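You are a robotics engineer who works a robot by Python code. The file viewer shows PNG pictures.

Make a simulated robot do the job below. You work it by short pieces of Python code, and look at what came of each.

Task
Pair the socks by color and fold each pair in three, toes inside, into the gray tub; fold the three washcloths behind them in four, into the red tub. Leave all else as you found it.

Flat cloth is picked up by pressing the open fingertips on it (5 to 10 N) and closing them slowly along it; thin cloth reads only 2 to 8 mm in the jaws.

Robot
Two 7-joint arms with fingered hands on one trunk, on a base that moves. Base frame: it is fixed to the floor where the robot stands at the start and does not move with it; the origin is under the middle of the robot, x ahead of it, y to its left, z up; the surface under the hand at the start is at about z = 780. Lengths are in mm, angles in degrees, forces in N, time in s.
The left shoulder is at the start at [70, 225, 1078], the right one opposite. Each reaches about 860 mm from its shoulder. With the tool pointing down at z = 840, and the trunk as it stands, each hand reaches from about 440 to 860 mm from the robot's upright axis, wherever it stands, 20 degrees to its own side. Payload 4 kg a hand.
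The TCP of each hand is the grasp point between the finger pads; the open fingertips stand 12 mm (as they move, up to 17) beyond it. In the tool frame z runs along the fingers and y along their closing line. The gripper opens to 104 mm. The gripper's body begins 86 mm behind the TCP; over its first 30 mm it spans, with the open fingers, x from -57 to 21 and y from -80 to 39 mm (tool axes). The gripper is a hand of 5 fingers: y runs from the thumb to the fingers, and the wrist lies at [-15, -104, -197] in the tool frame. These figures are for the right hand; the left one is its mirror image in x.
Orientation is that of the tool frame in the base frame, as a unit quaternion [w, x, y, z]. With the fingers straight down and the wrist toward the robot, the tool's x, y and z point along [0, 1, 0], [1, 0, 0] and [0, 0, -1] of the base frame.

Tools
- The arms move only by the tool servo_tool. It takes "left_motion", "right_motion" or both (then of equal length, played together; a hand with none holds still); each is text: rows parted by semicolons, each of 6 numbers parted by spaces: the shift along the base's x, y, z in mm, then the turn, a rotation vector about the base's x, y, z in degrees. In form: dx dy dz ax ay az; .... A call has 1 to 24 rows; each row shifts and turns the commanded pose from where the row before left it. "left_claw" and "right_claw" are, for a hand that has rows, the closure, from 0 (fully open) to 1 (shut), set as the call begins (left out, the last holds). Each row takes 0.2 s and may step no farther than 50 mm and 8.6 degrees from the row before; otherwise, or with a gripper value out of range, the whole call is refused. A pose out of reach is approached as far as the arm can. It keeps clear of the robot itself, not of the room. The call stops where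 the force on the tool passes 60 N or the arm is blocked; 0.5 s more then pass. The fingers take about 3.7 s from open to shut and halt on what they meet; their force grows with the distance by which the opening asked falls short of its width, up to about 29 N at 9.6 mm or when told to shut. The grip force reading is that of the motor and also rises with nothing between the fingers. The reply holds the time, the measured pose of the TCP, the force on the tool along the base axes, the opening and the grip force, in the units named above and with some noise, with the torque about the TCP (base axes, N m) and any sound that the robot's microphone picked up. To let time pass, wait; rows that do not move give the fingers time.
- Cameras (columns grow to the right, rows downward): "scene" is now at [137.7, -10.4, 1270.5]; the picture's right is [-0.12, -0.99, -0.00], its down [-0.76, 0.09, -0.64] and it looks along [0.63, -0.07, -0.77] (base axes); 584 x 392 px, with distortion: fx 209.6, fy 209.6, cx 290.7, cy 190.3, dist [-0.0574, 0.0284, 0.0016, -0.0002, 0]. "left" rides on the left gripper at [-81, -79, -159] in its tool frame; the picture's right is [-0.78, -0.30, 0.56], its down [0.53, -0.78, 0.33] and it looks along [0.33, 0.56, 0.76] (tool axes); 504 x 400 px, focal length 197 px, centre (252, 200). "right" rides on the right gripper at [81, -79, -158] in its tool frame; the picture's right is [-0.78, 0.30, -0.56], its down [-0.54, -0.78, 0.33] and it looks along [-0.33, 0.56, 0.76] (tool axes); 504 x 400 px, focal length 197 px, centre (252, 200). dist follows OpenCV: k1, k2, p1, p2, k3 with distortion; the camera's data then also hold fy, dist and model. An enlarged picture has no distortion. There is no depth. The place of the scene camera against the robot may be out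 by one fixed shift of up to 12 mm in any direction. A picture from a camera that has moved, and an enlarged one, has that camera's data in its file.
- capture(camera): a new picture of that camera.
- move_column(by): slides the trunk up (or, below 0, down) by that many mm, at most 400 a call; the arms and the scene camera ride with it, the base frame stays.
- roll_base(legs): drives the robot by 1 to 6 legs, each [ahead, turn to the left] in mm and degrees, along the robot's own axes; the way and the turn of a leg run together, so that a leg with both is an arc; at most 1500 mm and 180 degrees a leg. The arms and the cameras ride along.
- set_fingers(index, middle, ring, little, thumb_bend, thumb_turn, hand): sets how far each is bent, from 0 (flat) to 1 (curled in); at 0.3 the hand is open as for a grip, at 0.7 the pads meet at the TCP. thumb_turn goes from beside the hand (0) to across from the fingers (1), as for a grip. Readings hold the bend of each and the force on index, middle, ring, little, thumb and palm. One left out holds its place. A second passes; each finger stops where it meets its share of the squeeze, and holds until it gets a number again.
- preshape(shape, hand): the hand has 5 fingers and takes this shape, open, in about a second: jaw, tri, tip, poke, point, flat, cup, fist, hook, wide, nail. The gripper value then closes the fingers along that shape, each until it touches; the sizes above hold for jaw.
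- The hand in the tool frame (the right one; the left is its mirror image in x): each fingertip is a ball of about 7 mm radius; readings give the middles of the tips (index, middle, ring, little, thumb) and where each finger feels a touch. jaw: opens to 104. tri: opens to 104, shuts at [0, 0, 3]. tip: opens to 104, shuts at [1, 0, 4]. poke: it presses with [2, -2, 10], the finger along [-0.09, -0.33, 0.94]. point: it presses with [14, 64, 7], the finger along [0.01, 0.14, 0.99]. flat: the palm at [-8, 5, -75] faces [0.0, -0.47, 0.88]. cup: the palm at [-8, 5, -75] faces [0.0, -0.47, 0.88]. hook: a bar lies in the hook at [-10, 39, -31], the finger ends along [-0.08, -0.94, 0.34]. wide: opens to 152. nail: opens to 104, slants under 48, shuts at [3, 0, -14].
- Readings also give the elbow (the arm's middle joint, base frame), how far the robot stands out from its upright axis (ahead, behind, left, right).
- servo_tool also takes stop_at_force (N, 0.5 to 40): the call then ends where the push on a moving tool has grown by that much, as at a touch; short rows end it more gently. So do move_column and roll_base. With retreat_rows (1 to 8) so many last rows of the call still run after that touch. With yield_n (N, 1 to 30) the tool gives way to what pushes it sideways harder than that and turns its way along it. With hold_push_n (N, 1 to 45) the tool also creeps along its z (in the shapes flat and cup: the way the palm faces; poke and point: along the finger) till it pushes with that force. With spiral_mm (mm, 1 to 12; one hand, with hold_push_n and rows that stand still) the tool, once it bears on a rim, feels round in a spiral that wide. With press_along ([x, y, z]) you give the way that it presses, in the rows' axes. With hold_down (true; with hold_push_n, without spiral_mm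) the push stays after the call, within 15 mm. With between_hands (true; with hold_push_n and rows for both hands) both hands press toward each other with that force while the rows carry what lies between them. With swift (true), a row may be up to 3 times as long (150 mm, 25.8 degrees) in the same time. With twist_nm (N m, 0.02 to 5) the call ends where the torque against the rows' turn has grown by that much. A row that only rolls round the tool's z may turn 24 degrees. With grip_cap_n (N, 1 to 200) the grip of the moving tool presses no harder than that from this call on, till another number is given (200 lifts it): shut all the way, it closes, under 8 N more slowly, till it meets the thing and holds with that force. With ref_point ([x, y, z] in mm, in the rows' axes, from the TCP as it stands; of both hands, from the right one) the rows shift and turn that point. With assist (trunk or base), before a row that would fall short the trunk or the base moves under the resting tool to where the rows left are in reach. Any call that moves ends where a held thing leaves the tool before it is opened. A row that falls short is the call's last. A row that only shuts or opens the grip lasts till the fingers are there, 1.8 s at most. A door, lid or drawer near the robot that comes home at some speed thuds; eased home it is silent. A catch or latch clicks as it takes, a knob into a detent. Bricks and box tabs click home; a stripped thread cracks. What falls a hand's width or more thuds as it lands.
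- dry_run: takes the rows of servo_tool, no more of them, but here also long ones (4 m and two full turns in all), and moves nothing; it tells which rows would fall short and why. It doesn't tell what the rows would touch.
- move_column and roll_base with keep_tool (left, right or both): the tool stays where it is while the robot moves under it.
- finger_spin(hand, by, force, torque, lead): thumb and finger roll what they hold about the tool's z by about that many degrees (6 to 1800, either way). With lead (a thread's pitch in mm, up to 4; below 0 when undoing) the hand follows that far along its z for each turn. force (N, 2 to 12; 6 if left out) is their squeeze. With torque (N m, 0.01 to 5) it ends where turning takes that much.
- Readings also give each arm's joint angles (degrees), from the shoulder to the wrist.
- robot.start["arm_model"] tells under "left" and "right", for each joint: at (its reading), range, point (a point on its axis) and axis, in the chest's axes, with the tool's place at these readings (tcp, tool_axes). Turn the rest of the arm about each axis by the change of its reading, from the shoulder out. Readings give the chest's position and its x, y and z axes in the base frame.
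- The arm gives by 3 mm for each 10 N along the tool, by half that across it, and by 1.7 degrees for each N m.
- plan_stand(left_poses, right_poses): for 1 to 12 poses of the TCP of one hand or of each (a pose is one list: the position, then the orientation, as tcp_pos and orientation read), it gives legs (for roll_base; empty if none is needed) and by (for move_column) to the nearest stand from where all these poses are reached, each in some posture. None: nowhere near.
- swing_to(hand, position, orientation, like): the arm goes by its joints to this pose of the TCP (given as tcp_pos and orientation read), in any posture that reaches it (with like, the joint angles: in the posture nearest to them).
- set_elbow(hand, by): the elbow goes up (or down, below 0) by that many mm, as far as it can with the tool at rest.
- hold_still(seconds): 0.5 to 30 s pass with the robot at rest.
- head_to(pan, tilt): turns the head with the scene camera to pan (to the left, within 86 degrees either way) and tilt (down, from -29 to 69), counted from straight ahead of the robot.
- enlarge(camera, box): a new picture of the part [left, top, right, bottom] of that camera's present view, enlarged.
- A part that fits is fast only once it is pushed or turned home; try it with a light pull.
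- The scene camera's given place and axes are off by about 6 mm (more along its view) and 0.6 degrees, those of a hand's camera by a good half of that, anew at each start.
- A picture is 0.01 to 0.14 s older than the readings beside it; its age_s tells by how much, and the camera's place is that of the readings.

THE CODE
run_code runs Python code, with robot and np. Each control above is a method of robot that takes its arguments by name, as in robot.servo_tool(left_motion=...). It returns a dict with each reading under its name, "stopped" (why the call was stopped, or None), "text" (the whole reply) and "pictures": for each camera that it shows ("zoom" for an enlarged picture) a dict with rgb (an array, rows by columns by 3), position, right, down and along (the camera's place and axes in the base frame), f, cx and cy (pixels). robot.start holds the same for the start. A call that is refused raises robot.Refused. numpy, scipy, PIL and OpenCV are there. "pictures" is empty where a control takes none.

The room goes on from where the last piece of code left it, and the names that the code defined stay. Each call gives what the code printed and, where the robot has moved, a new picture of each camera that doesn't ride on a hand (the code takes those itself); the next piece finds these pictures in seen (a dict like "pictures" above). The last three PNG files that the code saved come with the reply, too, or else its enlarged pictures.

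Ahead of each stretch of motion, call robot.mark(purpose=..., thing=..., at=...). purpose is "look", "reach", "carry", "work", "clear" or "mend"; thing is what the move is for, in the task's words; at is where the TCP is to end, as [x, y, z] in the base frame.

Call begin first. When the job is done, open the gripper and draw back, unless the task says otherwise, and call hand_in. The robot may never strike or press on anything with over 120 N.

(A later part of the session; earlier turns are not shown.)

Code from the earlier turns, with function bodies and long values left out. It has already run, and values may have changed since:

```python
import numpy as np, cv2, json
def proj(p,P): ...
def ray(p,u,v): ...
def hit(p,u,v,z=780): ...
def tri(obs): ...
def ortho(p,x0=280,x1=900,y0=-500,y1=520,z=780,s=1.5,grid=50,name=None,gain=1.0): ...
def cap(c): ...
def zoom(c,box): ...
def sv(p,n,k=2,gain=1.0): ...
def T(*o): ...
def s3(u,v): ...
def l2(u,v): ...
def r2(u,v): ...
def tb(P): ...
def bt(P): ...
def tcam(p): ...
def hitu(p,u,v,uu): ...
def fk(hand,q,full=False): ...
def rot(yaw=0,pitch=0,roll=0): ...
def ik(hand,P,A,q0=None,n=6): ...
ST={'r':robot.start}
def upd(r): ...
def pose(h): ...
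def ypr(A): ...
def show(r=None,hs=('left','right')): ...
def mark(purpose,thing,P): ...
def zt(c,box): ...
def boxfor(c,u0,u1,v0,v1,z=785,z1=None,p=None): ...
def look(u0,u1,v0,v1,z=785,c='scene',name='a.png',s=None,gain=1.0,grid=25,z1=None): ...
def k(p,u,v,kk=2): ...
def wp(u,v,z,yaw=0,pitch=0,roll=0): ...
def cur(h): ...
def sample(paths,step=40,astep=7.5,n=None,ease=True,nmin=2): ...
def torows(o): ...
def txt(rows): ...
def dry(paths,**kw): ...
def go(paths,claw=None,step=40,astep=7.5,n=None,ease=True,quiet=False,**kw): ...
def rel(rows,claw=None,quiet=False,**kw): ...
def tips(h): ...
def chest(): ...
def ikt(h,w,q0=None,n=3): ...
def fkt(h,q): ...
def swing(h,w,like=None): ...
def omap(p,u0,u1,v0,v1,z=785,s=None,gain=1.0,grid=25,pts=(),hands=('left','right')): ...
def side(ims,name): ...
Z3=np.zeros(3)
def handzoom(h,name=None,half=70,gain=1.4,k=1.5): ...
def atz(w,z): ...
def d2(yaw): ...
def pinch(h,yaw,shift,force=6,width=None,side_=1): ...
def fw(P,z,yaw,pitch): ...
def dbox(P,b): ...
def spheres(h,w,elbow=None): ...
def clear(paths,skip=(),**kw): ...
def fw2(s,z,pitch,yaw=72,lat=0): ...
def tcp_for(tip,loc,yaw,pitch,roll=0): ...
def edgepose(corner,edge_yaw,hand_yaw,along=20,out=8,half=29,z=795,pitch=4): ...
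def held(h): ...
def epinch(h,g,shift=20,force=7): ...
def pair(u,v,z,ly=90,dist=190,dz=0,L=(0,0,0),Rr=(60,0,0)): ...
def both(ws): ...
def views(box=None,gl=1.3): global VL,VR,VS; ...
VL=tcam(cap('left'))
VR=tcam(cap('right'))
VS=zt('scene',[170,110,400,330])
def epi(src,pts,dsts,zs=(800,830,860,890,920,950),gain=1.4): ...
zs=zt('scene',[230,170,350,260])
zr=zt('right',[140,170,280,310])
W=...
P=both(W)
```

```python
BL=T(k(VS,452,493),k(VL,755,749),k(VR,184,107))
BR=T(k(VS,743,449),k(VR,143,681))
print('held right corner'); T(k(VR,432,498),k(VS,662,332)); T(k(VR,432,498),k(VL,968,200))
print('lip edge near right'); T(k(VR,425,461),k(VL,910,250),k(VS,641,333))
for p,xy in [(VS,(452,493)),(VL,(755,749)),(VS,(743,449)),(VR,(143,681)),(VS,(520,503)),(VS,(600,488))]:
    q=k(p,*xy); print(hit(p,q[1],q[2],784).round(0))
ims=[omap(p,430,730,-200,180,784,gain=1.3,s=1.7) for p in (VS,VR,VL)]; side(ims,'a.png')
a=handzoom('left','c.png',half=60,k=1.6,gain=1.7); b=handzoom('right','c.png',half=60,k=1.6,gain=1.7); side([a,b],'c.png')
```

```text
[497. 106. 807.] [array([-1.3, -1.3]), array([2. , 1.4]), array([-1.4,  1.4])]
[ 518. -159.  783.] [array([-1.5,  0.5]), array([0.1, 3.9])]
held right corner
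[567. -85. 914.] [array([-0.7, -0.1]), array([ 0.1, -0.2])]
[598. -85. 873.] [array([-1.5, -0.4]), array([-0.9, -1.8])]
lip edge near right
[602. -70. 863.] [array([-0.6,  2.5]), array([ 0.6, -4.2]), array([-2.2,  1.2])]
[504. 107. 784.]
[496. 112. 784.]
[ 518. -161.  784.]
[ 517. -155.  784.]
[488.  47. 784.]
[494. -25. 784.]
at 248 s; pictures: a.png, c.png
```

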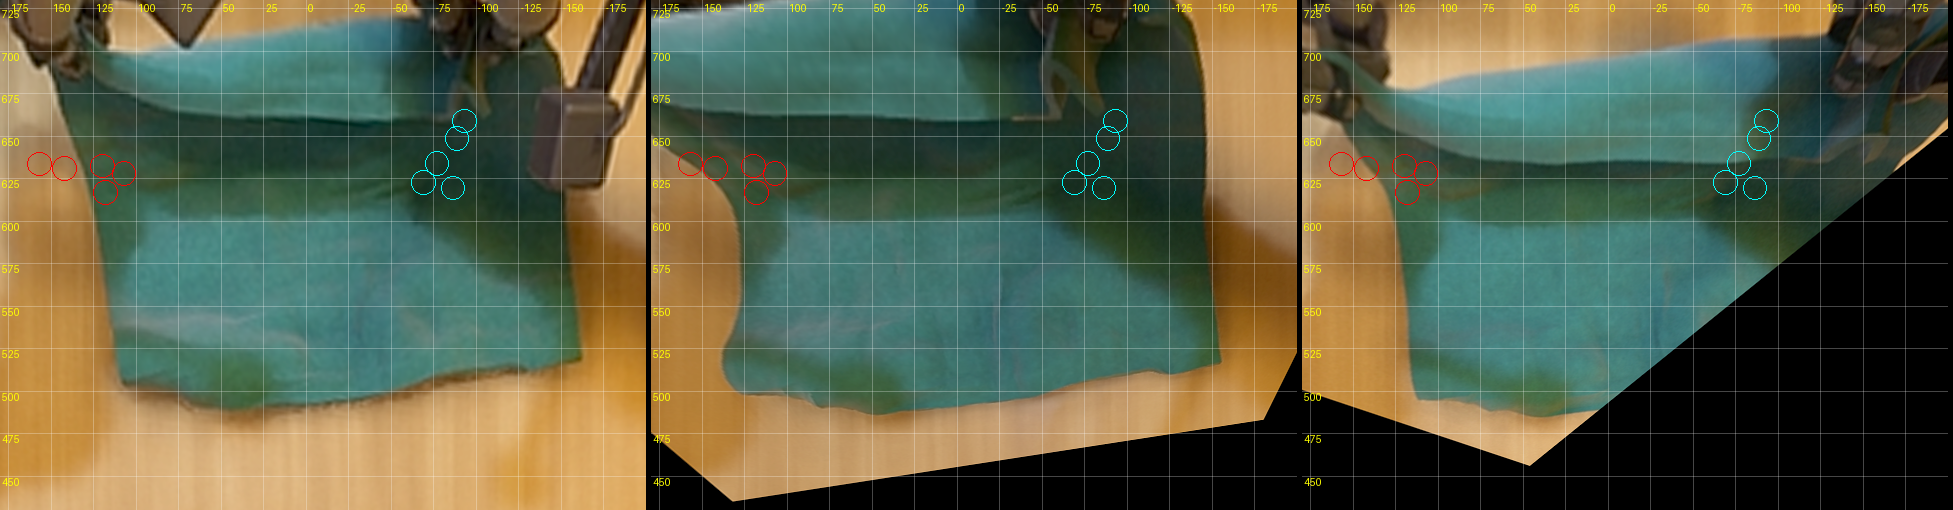

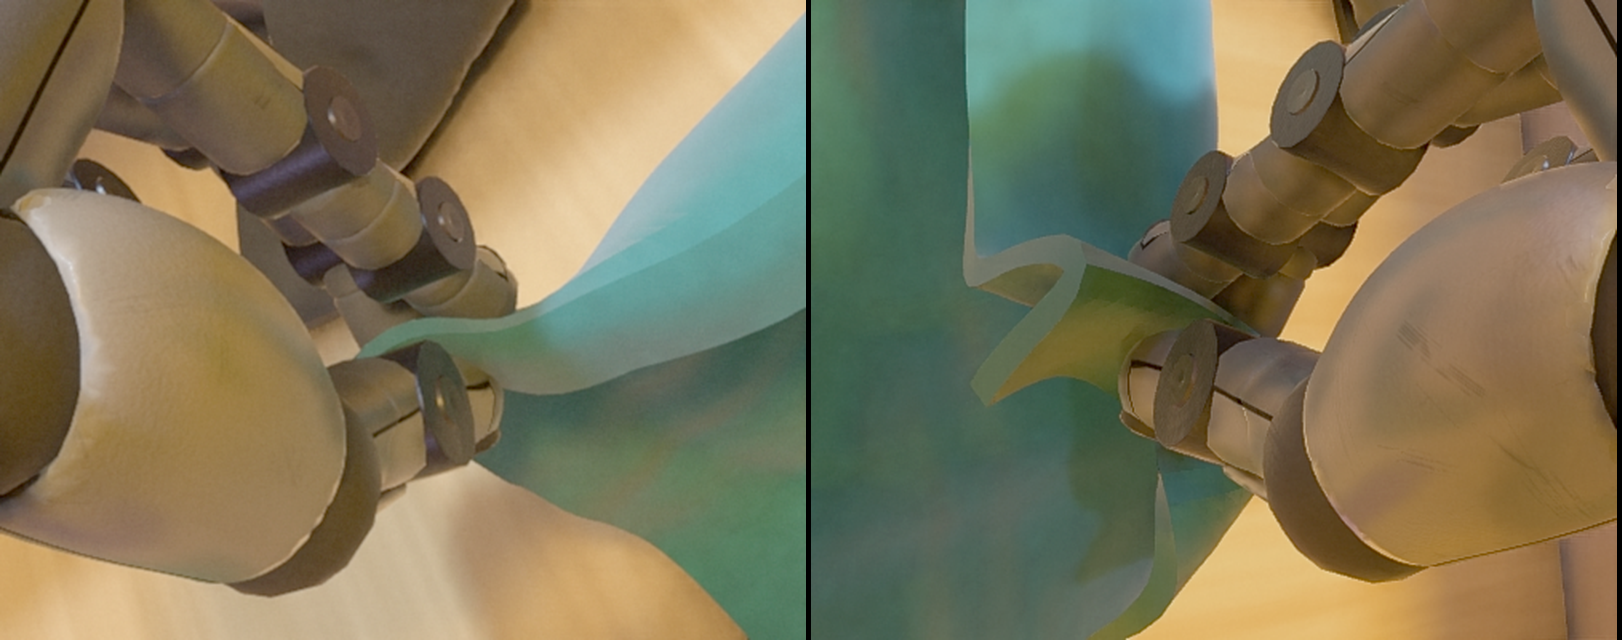

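```python
P={'left':[wp(592,105,877,-5,10,0),wp(561,95,849,0,16,0),wp(538,87,816,3,22,0)],
   'right':[wp(592,-85,877,67,0,-12),wp(561,-95,846,74,0,-8),wp(540,-103,810,80,0,-5)]}
clear(P); r=robot.dry_run(**{h+'_motion':txt(torows(x)) for h,x in sample(P,20,7.5,None,True).items()}); print(r['text'][:300])
if 'every row is in reach' in r['text']:
    mark('work','green washcloth',P['left'][-1][:3])
    r=go(P,step=16); views([200,140,380,290])
```

```text
left {'table': (65, 5)}
right {'table': (51, 5)}
hands (87, 0)
every row is in reach
left fingertips at the last pose, as now bent (base frame): [[544.0, -67.0, 814.0], [549.0, -53.0, 814.0], [548.0, -32.0, 815.0], [547.0, -16.0, 828.0], [534.0, -55.0, 810.0]]
right fingertips at the last pose, as now bent (base frame): [[490.0, -237.0, 804.0], [501.0, -244.0, 
t 250.1 stopped None
  left [537.4  87.  816.6] [ 3.  22.3  0.1] F [-0.7 -0.3  2.4] w 0.0 gf 28.5 ff [0.0, 0.0, 0.0, 0.0, 0.0, 0.0] q [51, 32, -101, 118, -14, -91, 101]
  right [ 539.9 -102.9  809.6] [79.9 -0.2 -4.8] F [ 0.1  1.5 -0.6] w 0.0 gf 29.1 ff [0.0, 0.0, 0.0, 0.0, 0.1, 0.0] q [54, 49, -81, 105, 77, -44, -32]
at 250 s; pictures: scene, a.png, b.png, c.png
```

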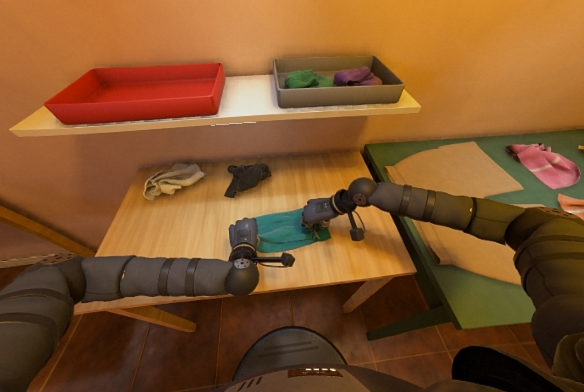

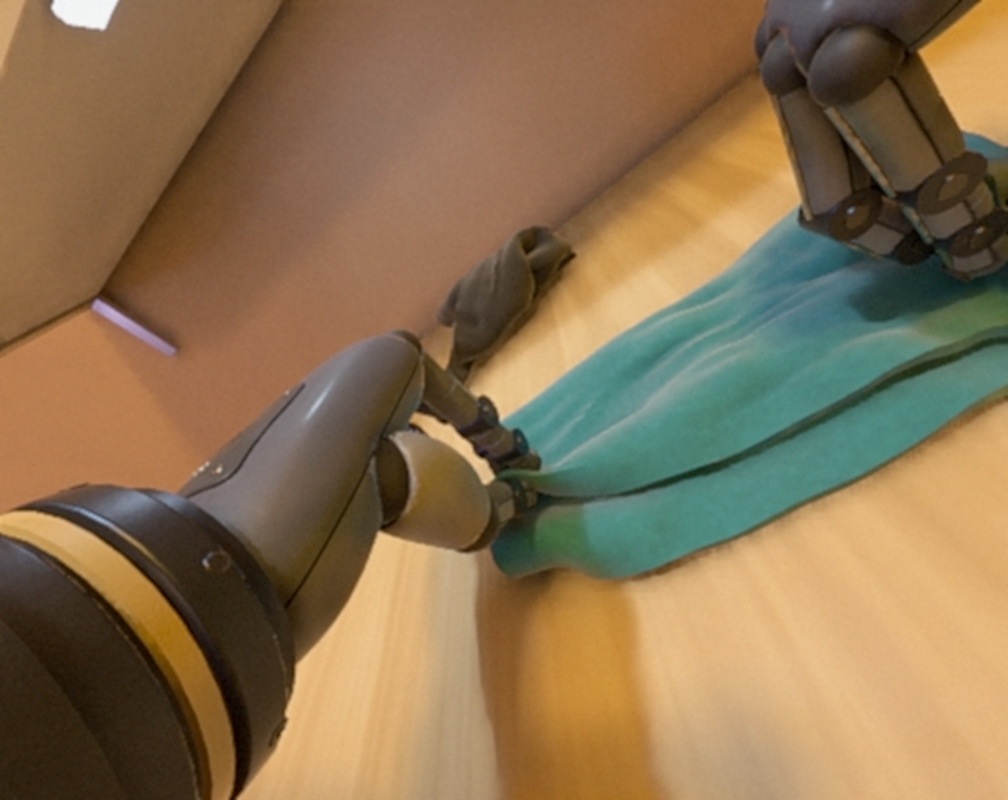

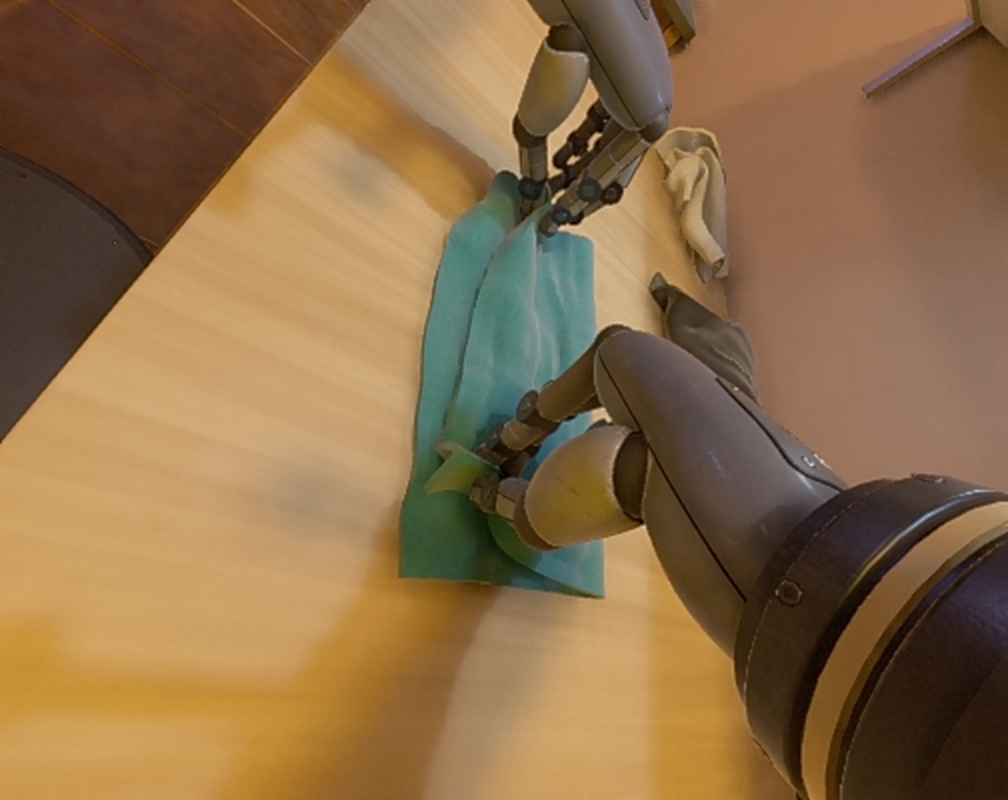

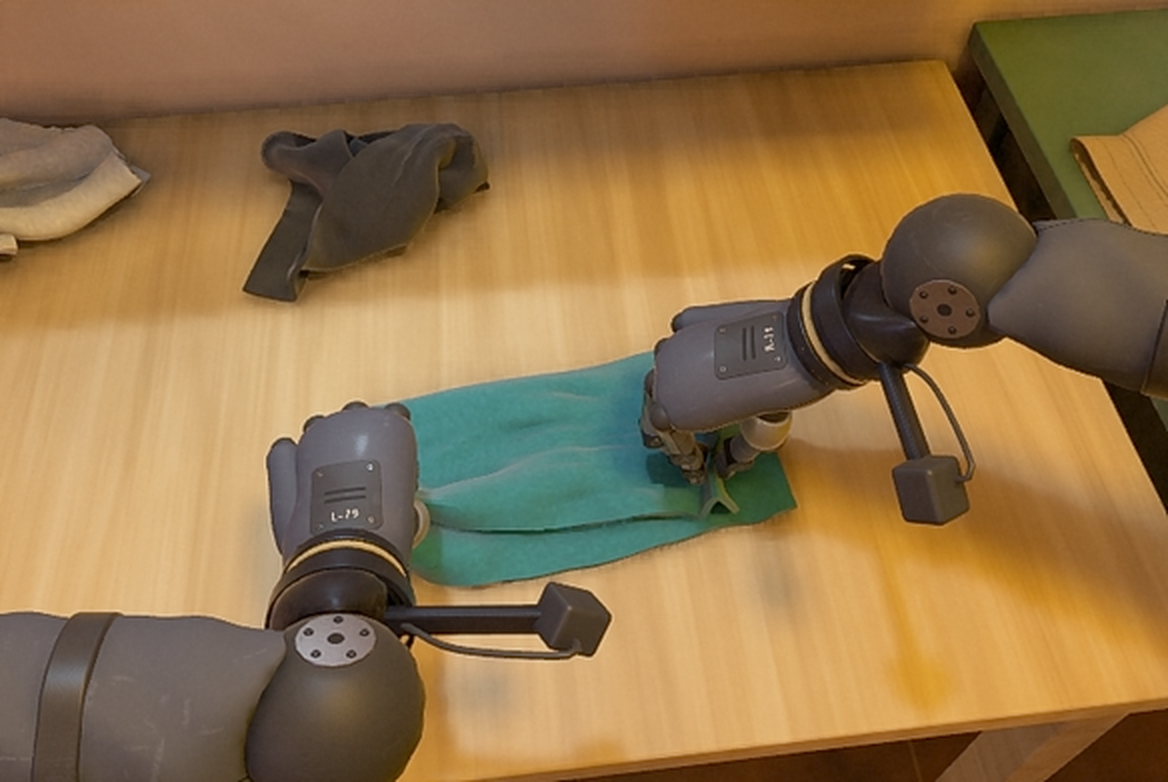

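```python
ims=[omap(p,450,700,-200,160,788,gain=1.3,s=1.8) for p in (VS,VR,VL)]; side(ims,'a.png')
a=handzoom('left','c.png',half=70,k=1.6,gain=1.7); b=handzoom('right','c.png',half=70,k=1.6,gain=1.7); side([a,b],'c.png')
T(k(VR,426,492),k(VS,738,509)); T(k(VR,436,446),k(VS,701,514))
```

```text
[ 507. -122.  807.] [array([0.8, 0.2]), array([0.1, 0.6])]
[ 507. -100.  803.] [array([0.9, 0.2]), array([0.1, 0.7])]
at 250 s; pictures: a.png, c.png
```

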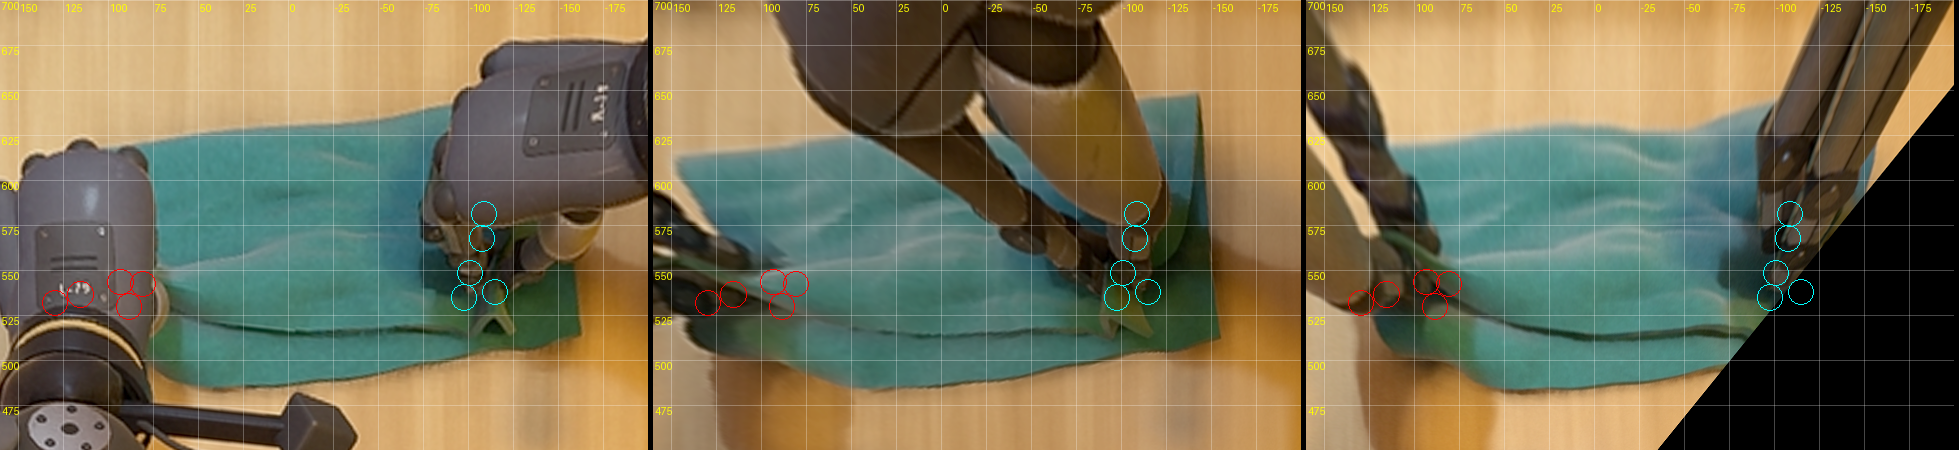

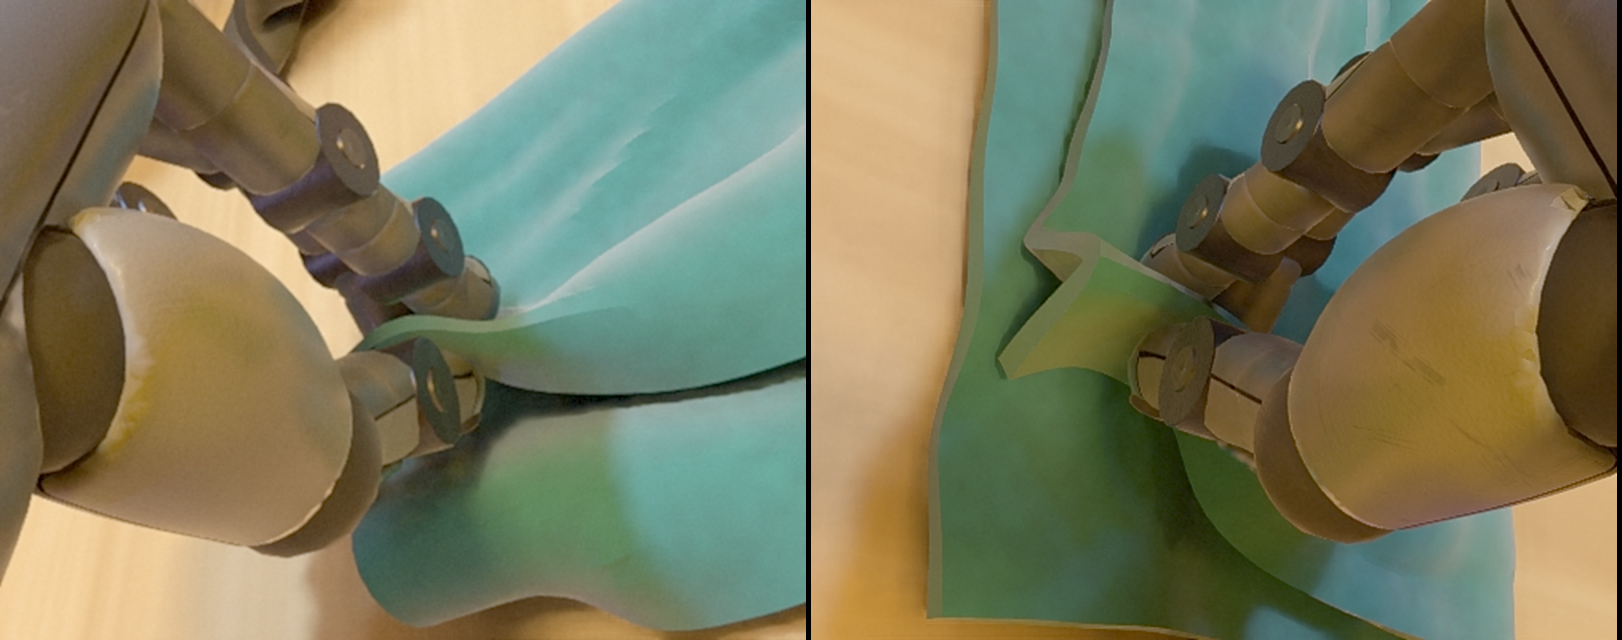

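```python
mark('work','green washcloth',[521,86,821])
r=go({'left':[wp(521,86,821,3,26,0)],'right':[wp(536,-104,807,82,0,-3)]},n=3,quiet=True)
mark('clear','green washcloth',[495,95,880])
r=rel({'left':[Z3,Z3,Z3,np.array([-3,0,2]),np.array([-6,0,6])],'right':[np.array([0,-3,0])]*5},claw={'left':0.72,'right':0.6},quiet=True)
print(r['left_grip_width'],r['right_grip_width'])
r=go({'left':[wp(498,88,845,3,24,0),wp(490,100,880,0,15,0)],'right':[wp(535,-125,825,82,0,-3),wp(535,-135,860,82,0,-3)]},step=18)
views([200,140,380,290])
```

```text
29.8 42.2
t 254.2 stopped None
  left [489.8 100.4 880.7] [-0.1 15.2  0.3] F [-1.3 -1.1  0.8] w 29.8 gf 0.1 ff [0.0, 0.1, 0.1, 0.0, 0.1, 0.0] q [55, 38, -96, 135, -1, -98, 94]
  right [ 535.2 -135.7  860.5] [82.1  0.3 -3.2] F [ 0.2  0.5 -1.2] w 42.2 gf 0.0 ff [0.1, 0.1, 0.1, 0.1, 0.0, 0.1] q [57, 56, -77, 109, 88, -50, -39]
at 254 s; pictures: scene, a.png, b.png, c.png
```

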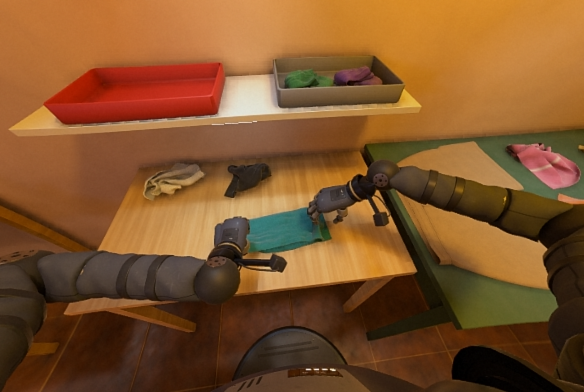

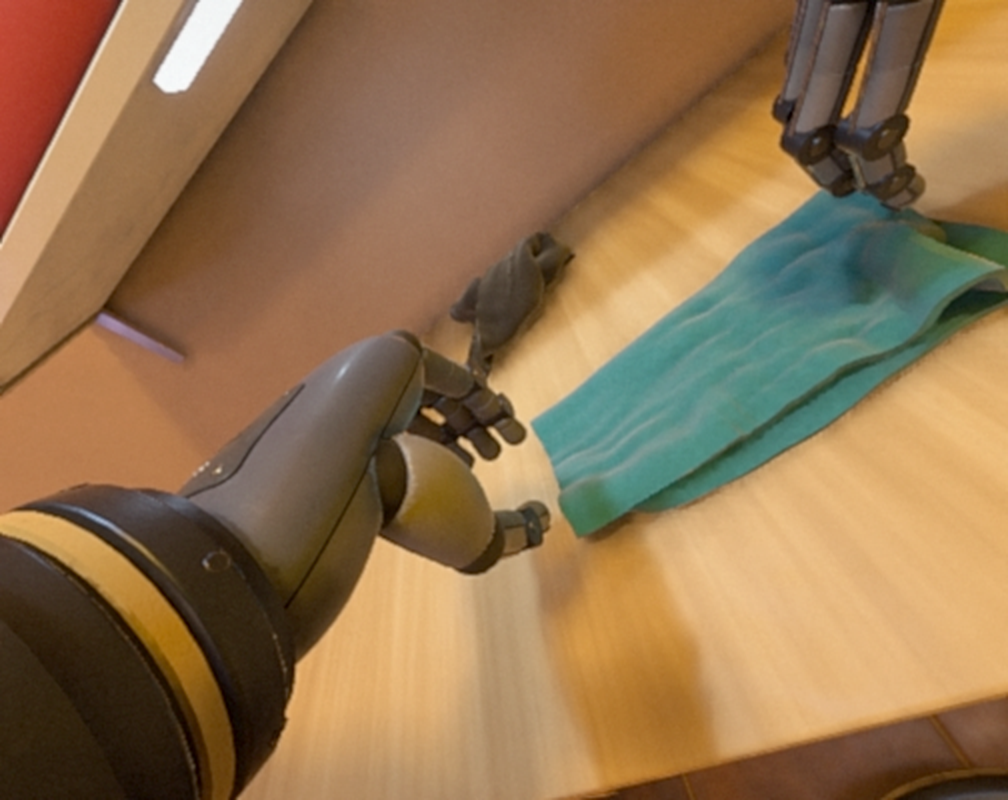

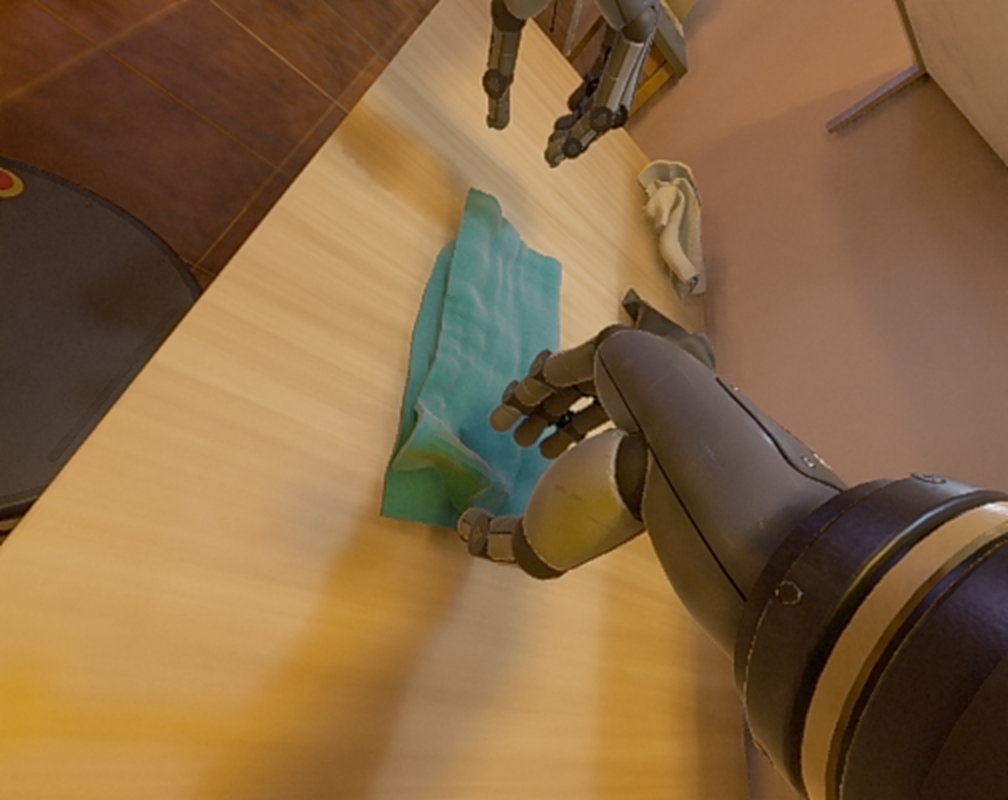

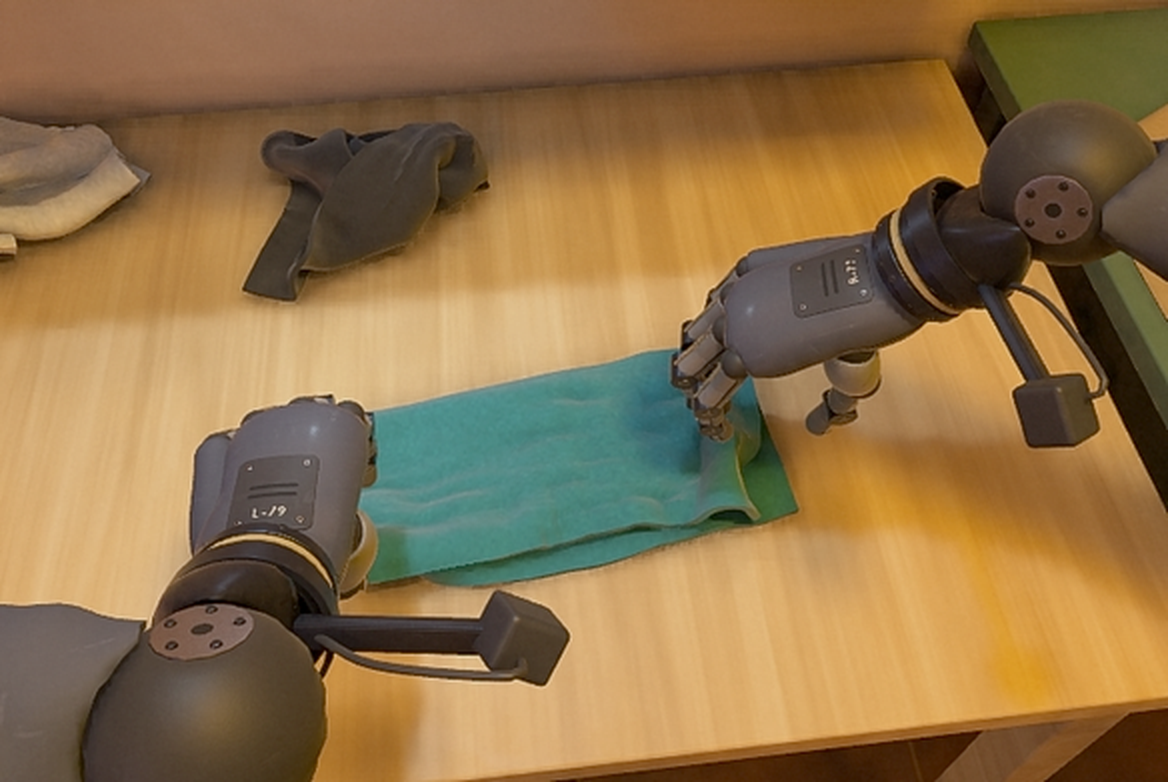

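```python
ims=[omap(p,450,700,-200,160,789,gain=1.3,s=1.8) for p in (VS,VR,VL)]; side(ims,'a.png')
zr=zt('right',[170,170,290,280]); zl=zt('left',[240,180,360,290])
side([sv(zr,'b.png',gain=1.8,k=1.8),sv(zl,'b.png',gain=1.5,k=1.8)],'b.png')
zr2=zt('right',[200,80,300,160]); zs=zt('scene',[295,205,345,250])
side([sv(zr2,'c.png',gain=1.6,k=1.8),sv(zs,'c.png',gain=1.6,k=1.6)],'c.png')
```

```text
at 254 s; pictures: a.png, b.png, c.png
```

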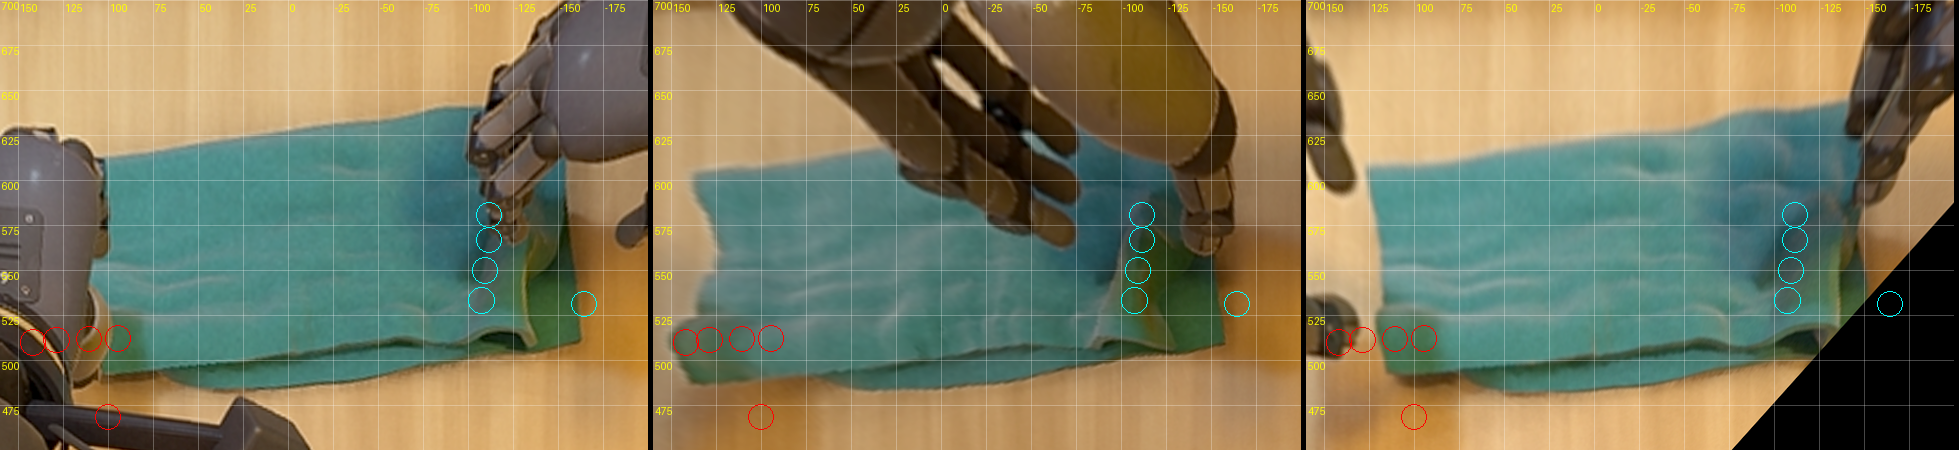

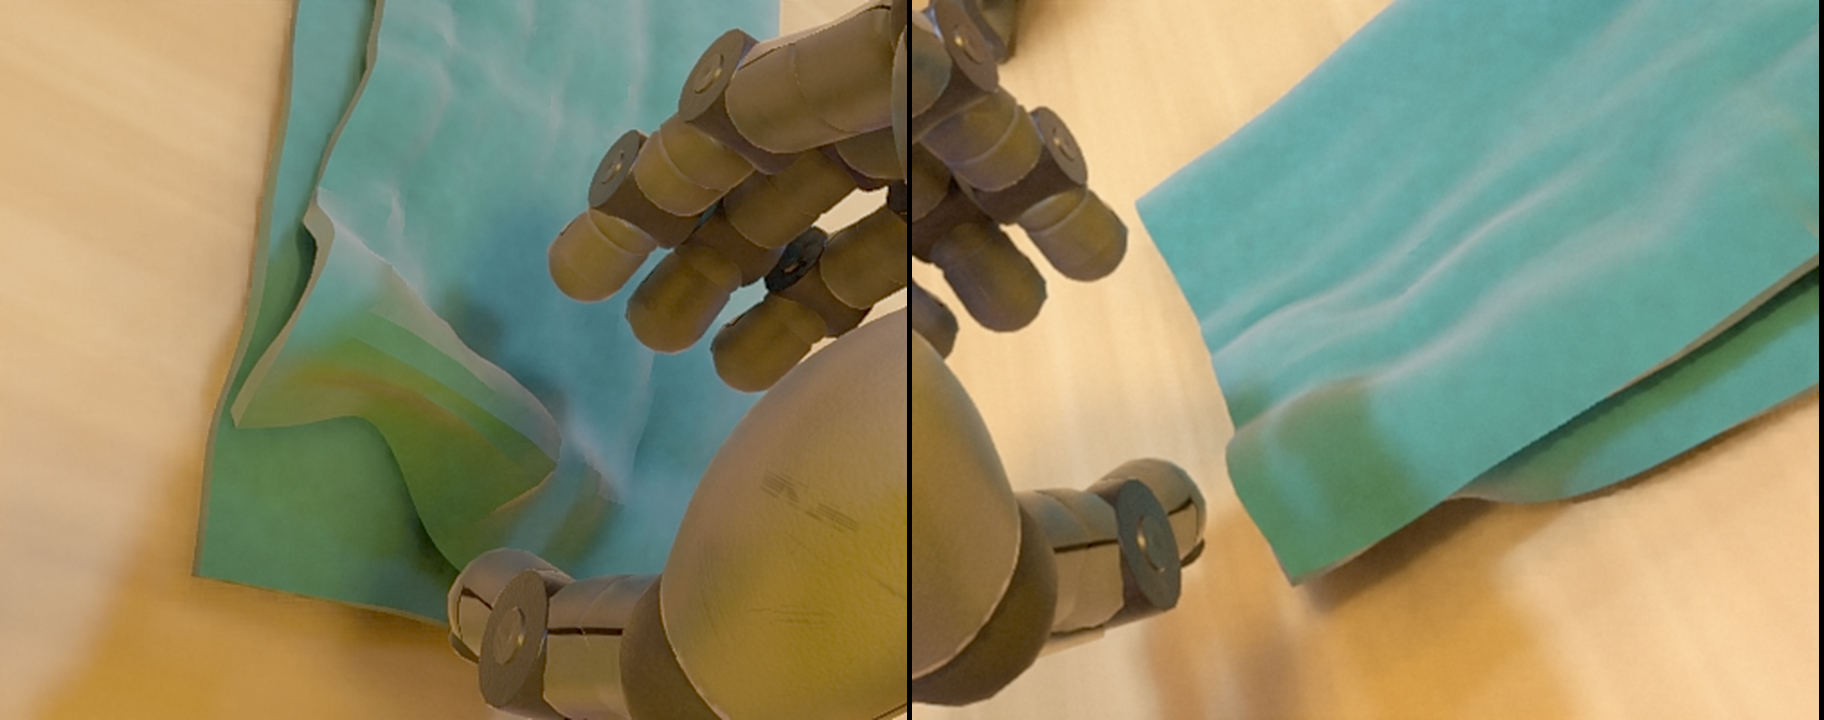

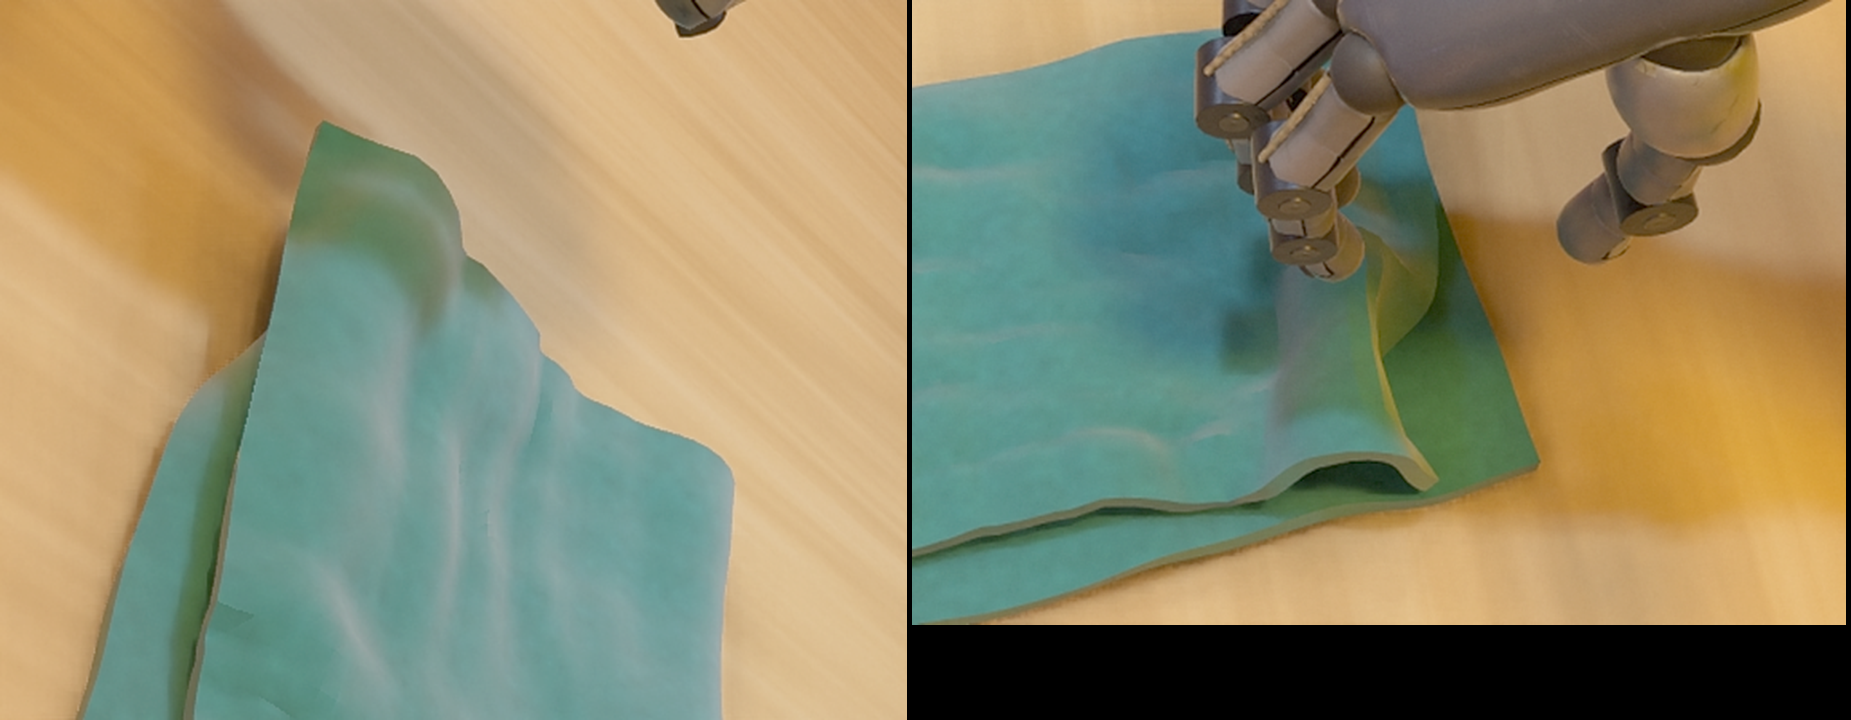

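```python
kz=lambda x,y: k(zs,x-912,y,1.6); kr=lambda x,y:k(zr,x,y,1.8)
T(kr(236,427),kz(1436,483)); T(kr(368,418),kz(1382,357)); T(kr(327,240),kz(1340,455)); T(kr(200,577),kz(1539,463)); T(kr(318,195),kz(1265,490));T(kr(556,455),kz(1368,235))
gL=wp(550,96,838,-85,4,0)
P={'left':[wp(520,105,870,-40,8,0),gL]}
clear(P); r=robot.dry_run(**{h+'_motion':txt(torows(x)) for h,x in sample(P,30,8,None,True).items()}); print(r['text'][:200])
print(ikt('left',gL,np.array(ST['r']['left_joint angles']))[:2])
```

```text
[ 504. -135.  801.] [array([-2.7, -0.1]), array([-0.9, -1.9])]
[ 526. -127.  812.] [array([10.1,  1. ]), array([2.4, 8.7])]
[ 499. -109.  829.] [array([-1.9, -0.2]), array([-0.5, -1.4])]
[ 507. -160.  799.] [array([-3. ,  0.1]), array([-1. , -2.1])]
[500. -94. 813.] [array([-1.6, -0.2]), array([-0.5, -1.3])]
[ 553. -127.  828.] [array([0.4, 0.1]), array([0. , 0.5])]
left {}
every row is in reach
left fingertips at the last pose, as now bent (base frame): [[546.0, -75.0, 835.0], [562.0, -78.0, 835.0], [579.0, -81.0, 839.0], [593.0, -85.0, 851.0], [560.0, -32.0, 833.0]]
(array([ 48.04889869,  41.47883435, -65.65224998,  98.82261102,
        85.86012708, -56.29978424, -42.86949202]), np.float64(0.0016777700502532123))
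at 254 s; pictures: scene
```

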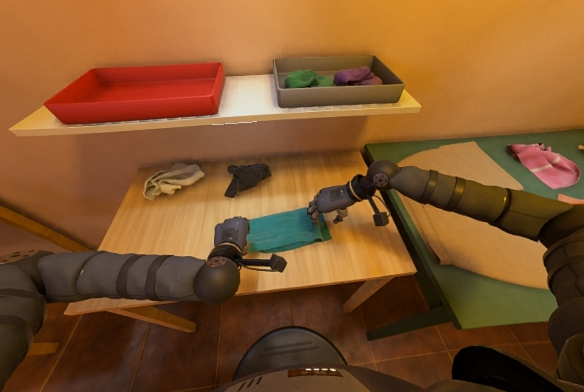

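```python
mark('reach','green washcloth',gL[:3])
r=go(P,claw={'left':0.52},step=30,astep=8)
VL=tcam(cap('left'))
a=omap(VL,470,640,30,190,786,gain=1.4,s=4,hands=('left',)); a.save('a.png')
handzoom('left','b.png',half=90,k=2.2,gain=1.5)
print(tips('left').round(0))
```

```text
t 257.1 stopped None
  left [550.4  95.5 837.3] [-85.    4.   -0.2] F [ 0.4 -0.5  1. ] w 49.0 gf 0.0 ff [0.1, 0.0, 0.0, 0.0, 0.0, 0.0] q [84, 41, -115, 98, 116, -28, -51]
[[547.  62. 835.]
 [565.  64. 835.]
 [581.  66. 839.]
 [595.  66. 852.]
 [548. 128. 832.]]
at 257 s; pictures: scene, a.png, b.png
```

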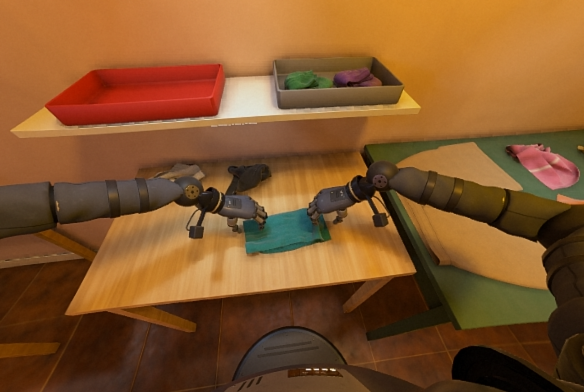

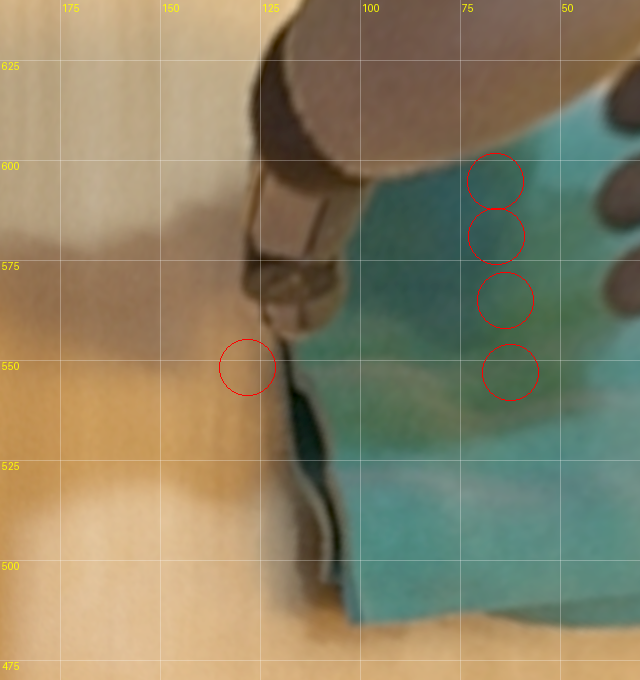

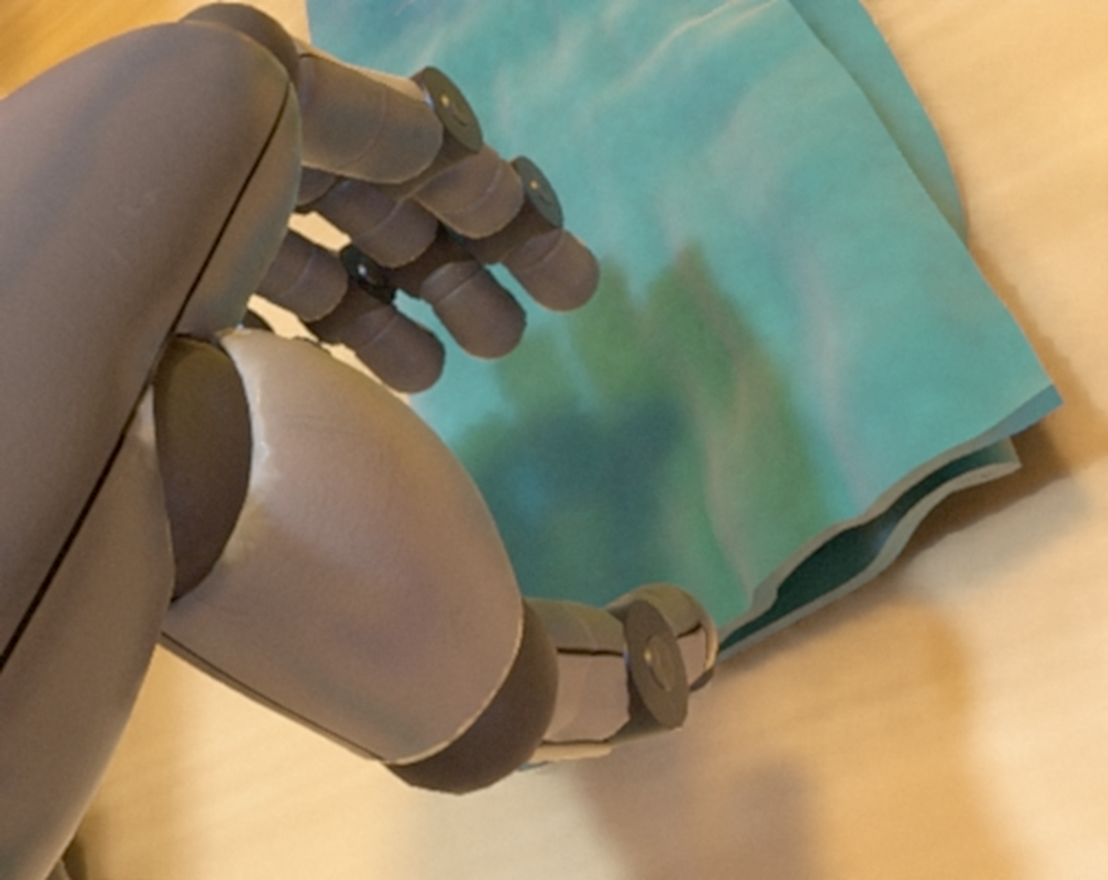

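```python
g=wp(555,96,798,-85,7,0)
mark('reach','green washcloth',g[:3])
ok=epinch('left',g,shift=22,force=7)
VS=zt('scene',[215,190,295,265]); sv(VS,'a.png',gain=1.4,k=1.6)
```

```text
t 262.3 stopped None
  left [557.5  74.1 796.5] [-85.1   7.1   0.7] F [-0.1  1.8  5.4] w 0.0 gf 29.2 ff [0.0, 0.0, 0.0, 0.1, 0.0, 0.1] q [74, 38, -110, 92, 117, -26, -58]
[[-6.0, 3.0, 4.0], [13.5, 2.7, 2.7], [28.0, 0.4, 0.5], [42.2, 0.2, -11.7], [0.2, -14.3, 4.2]] HELD
at 262 s; pictures: scene, c.png, a.png
```

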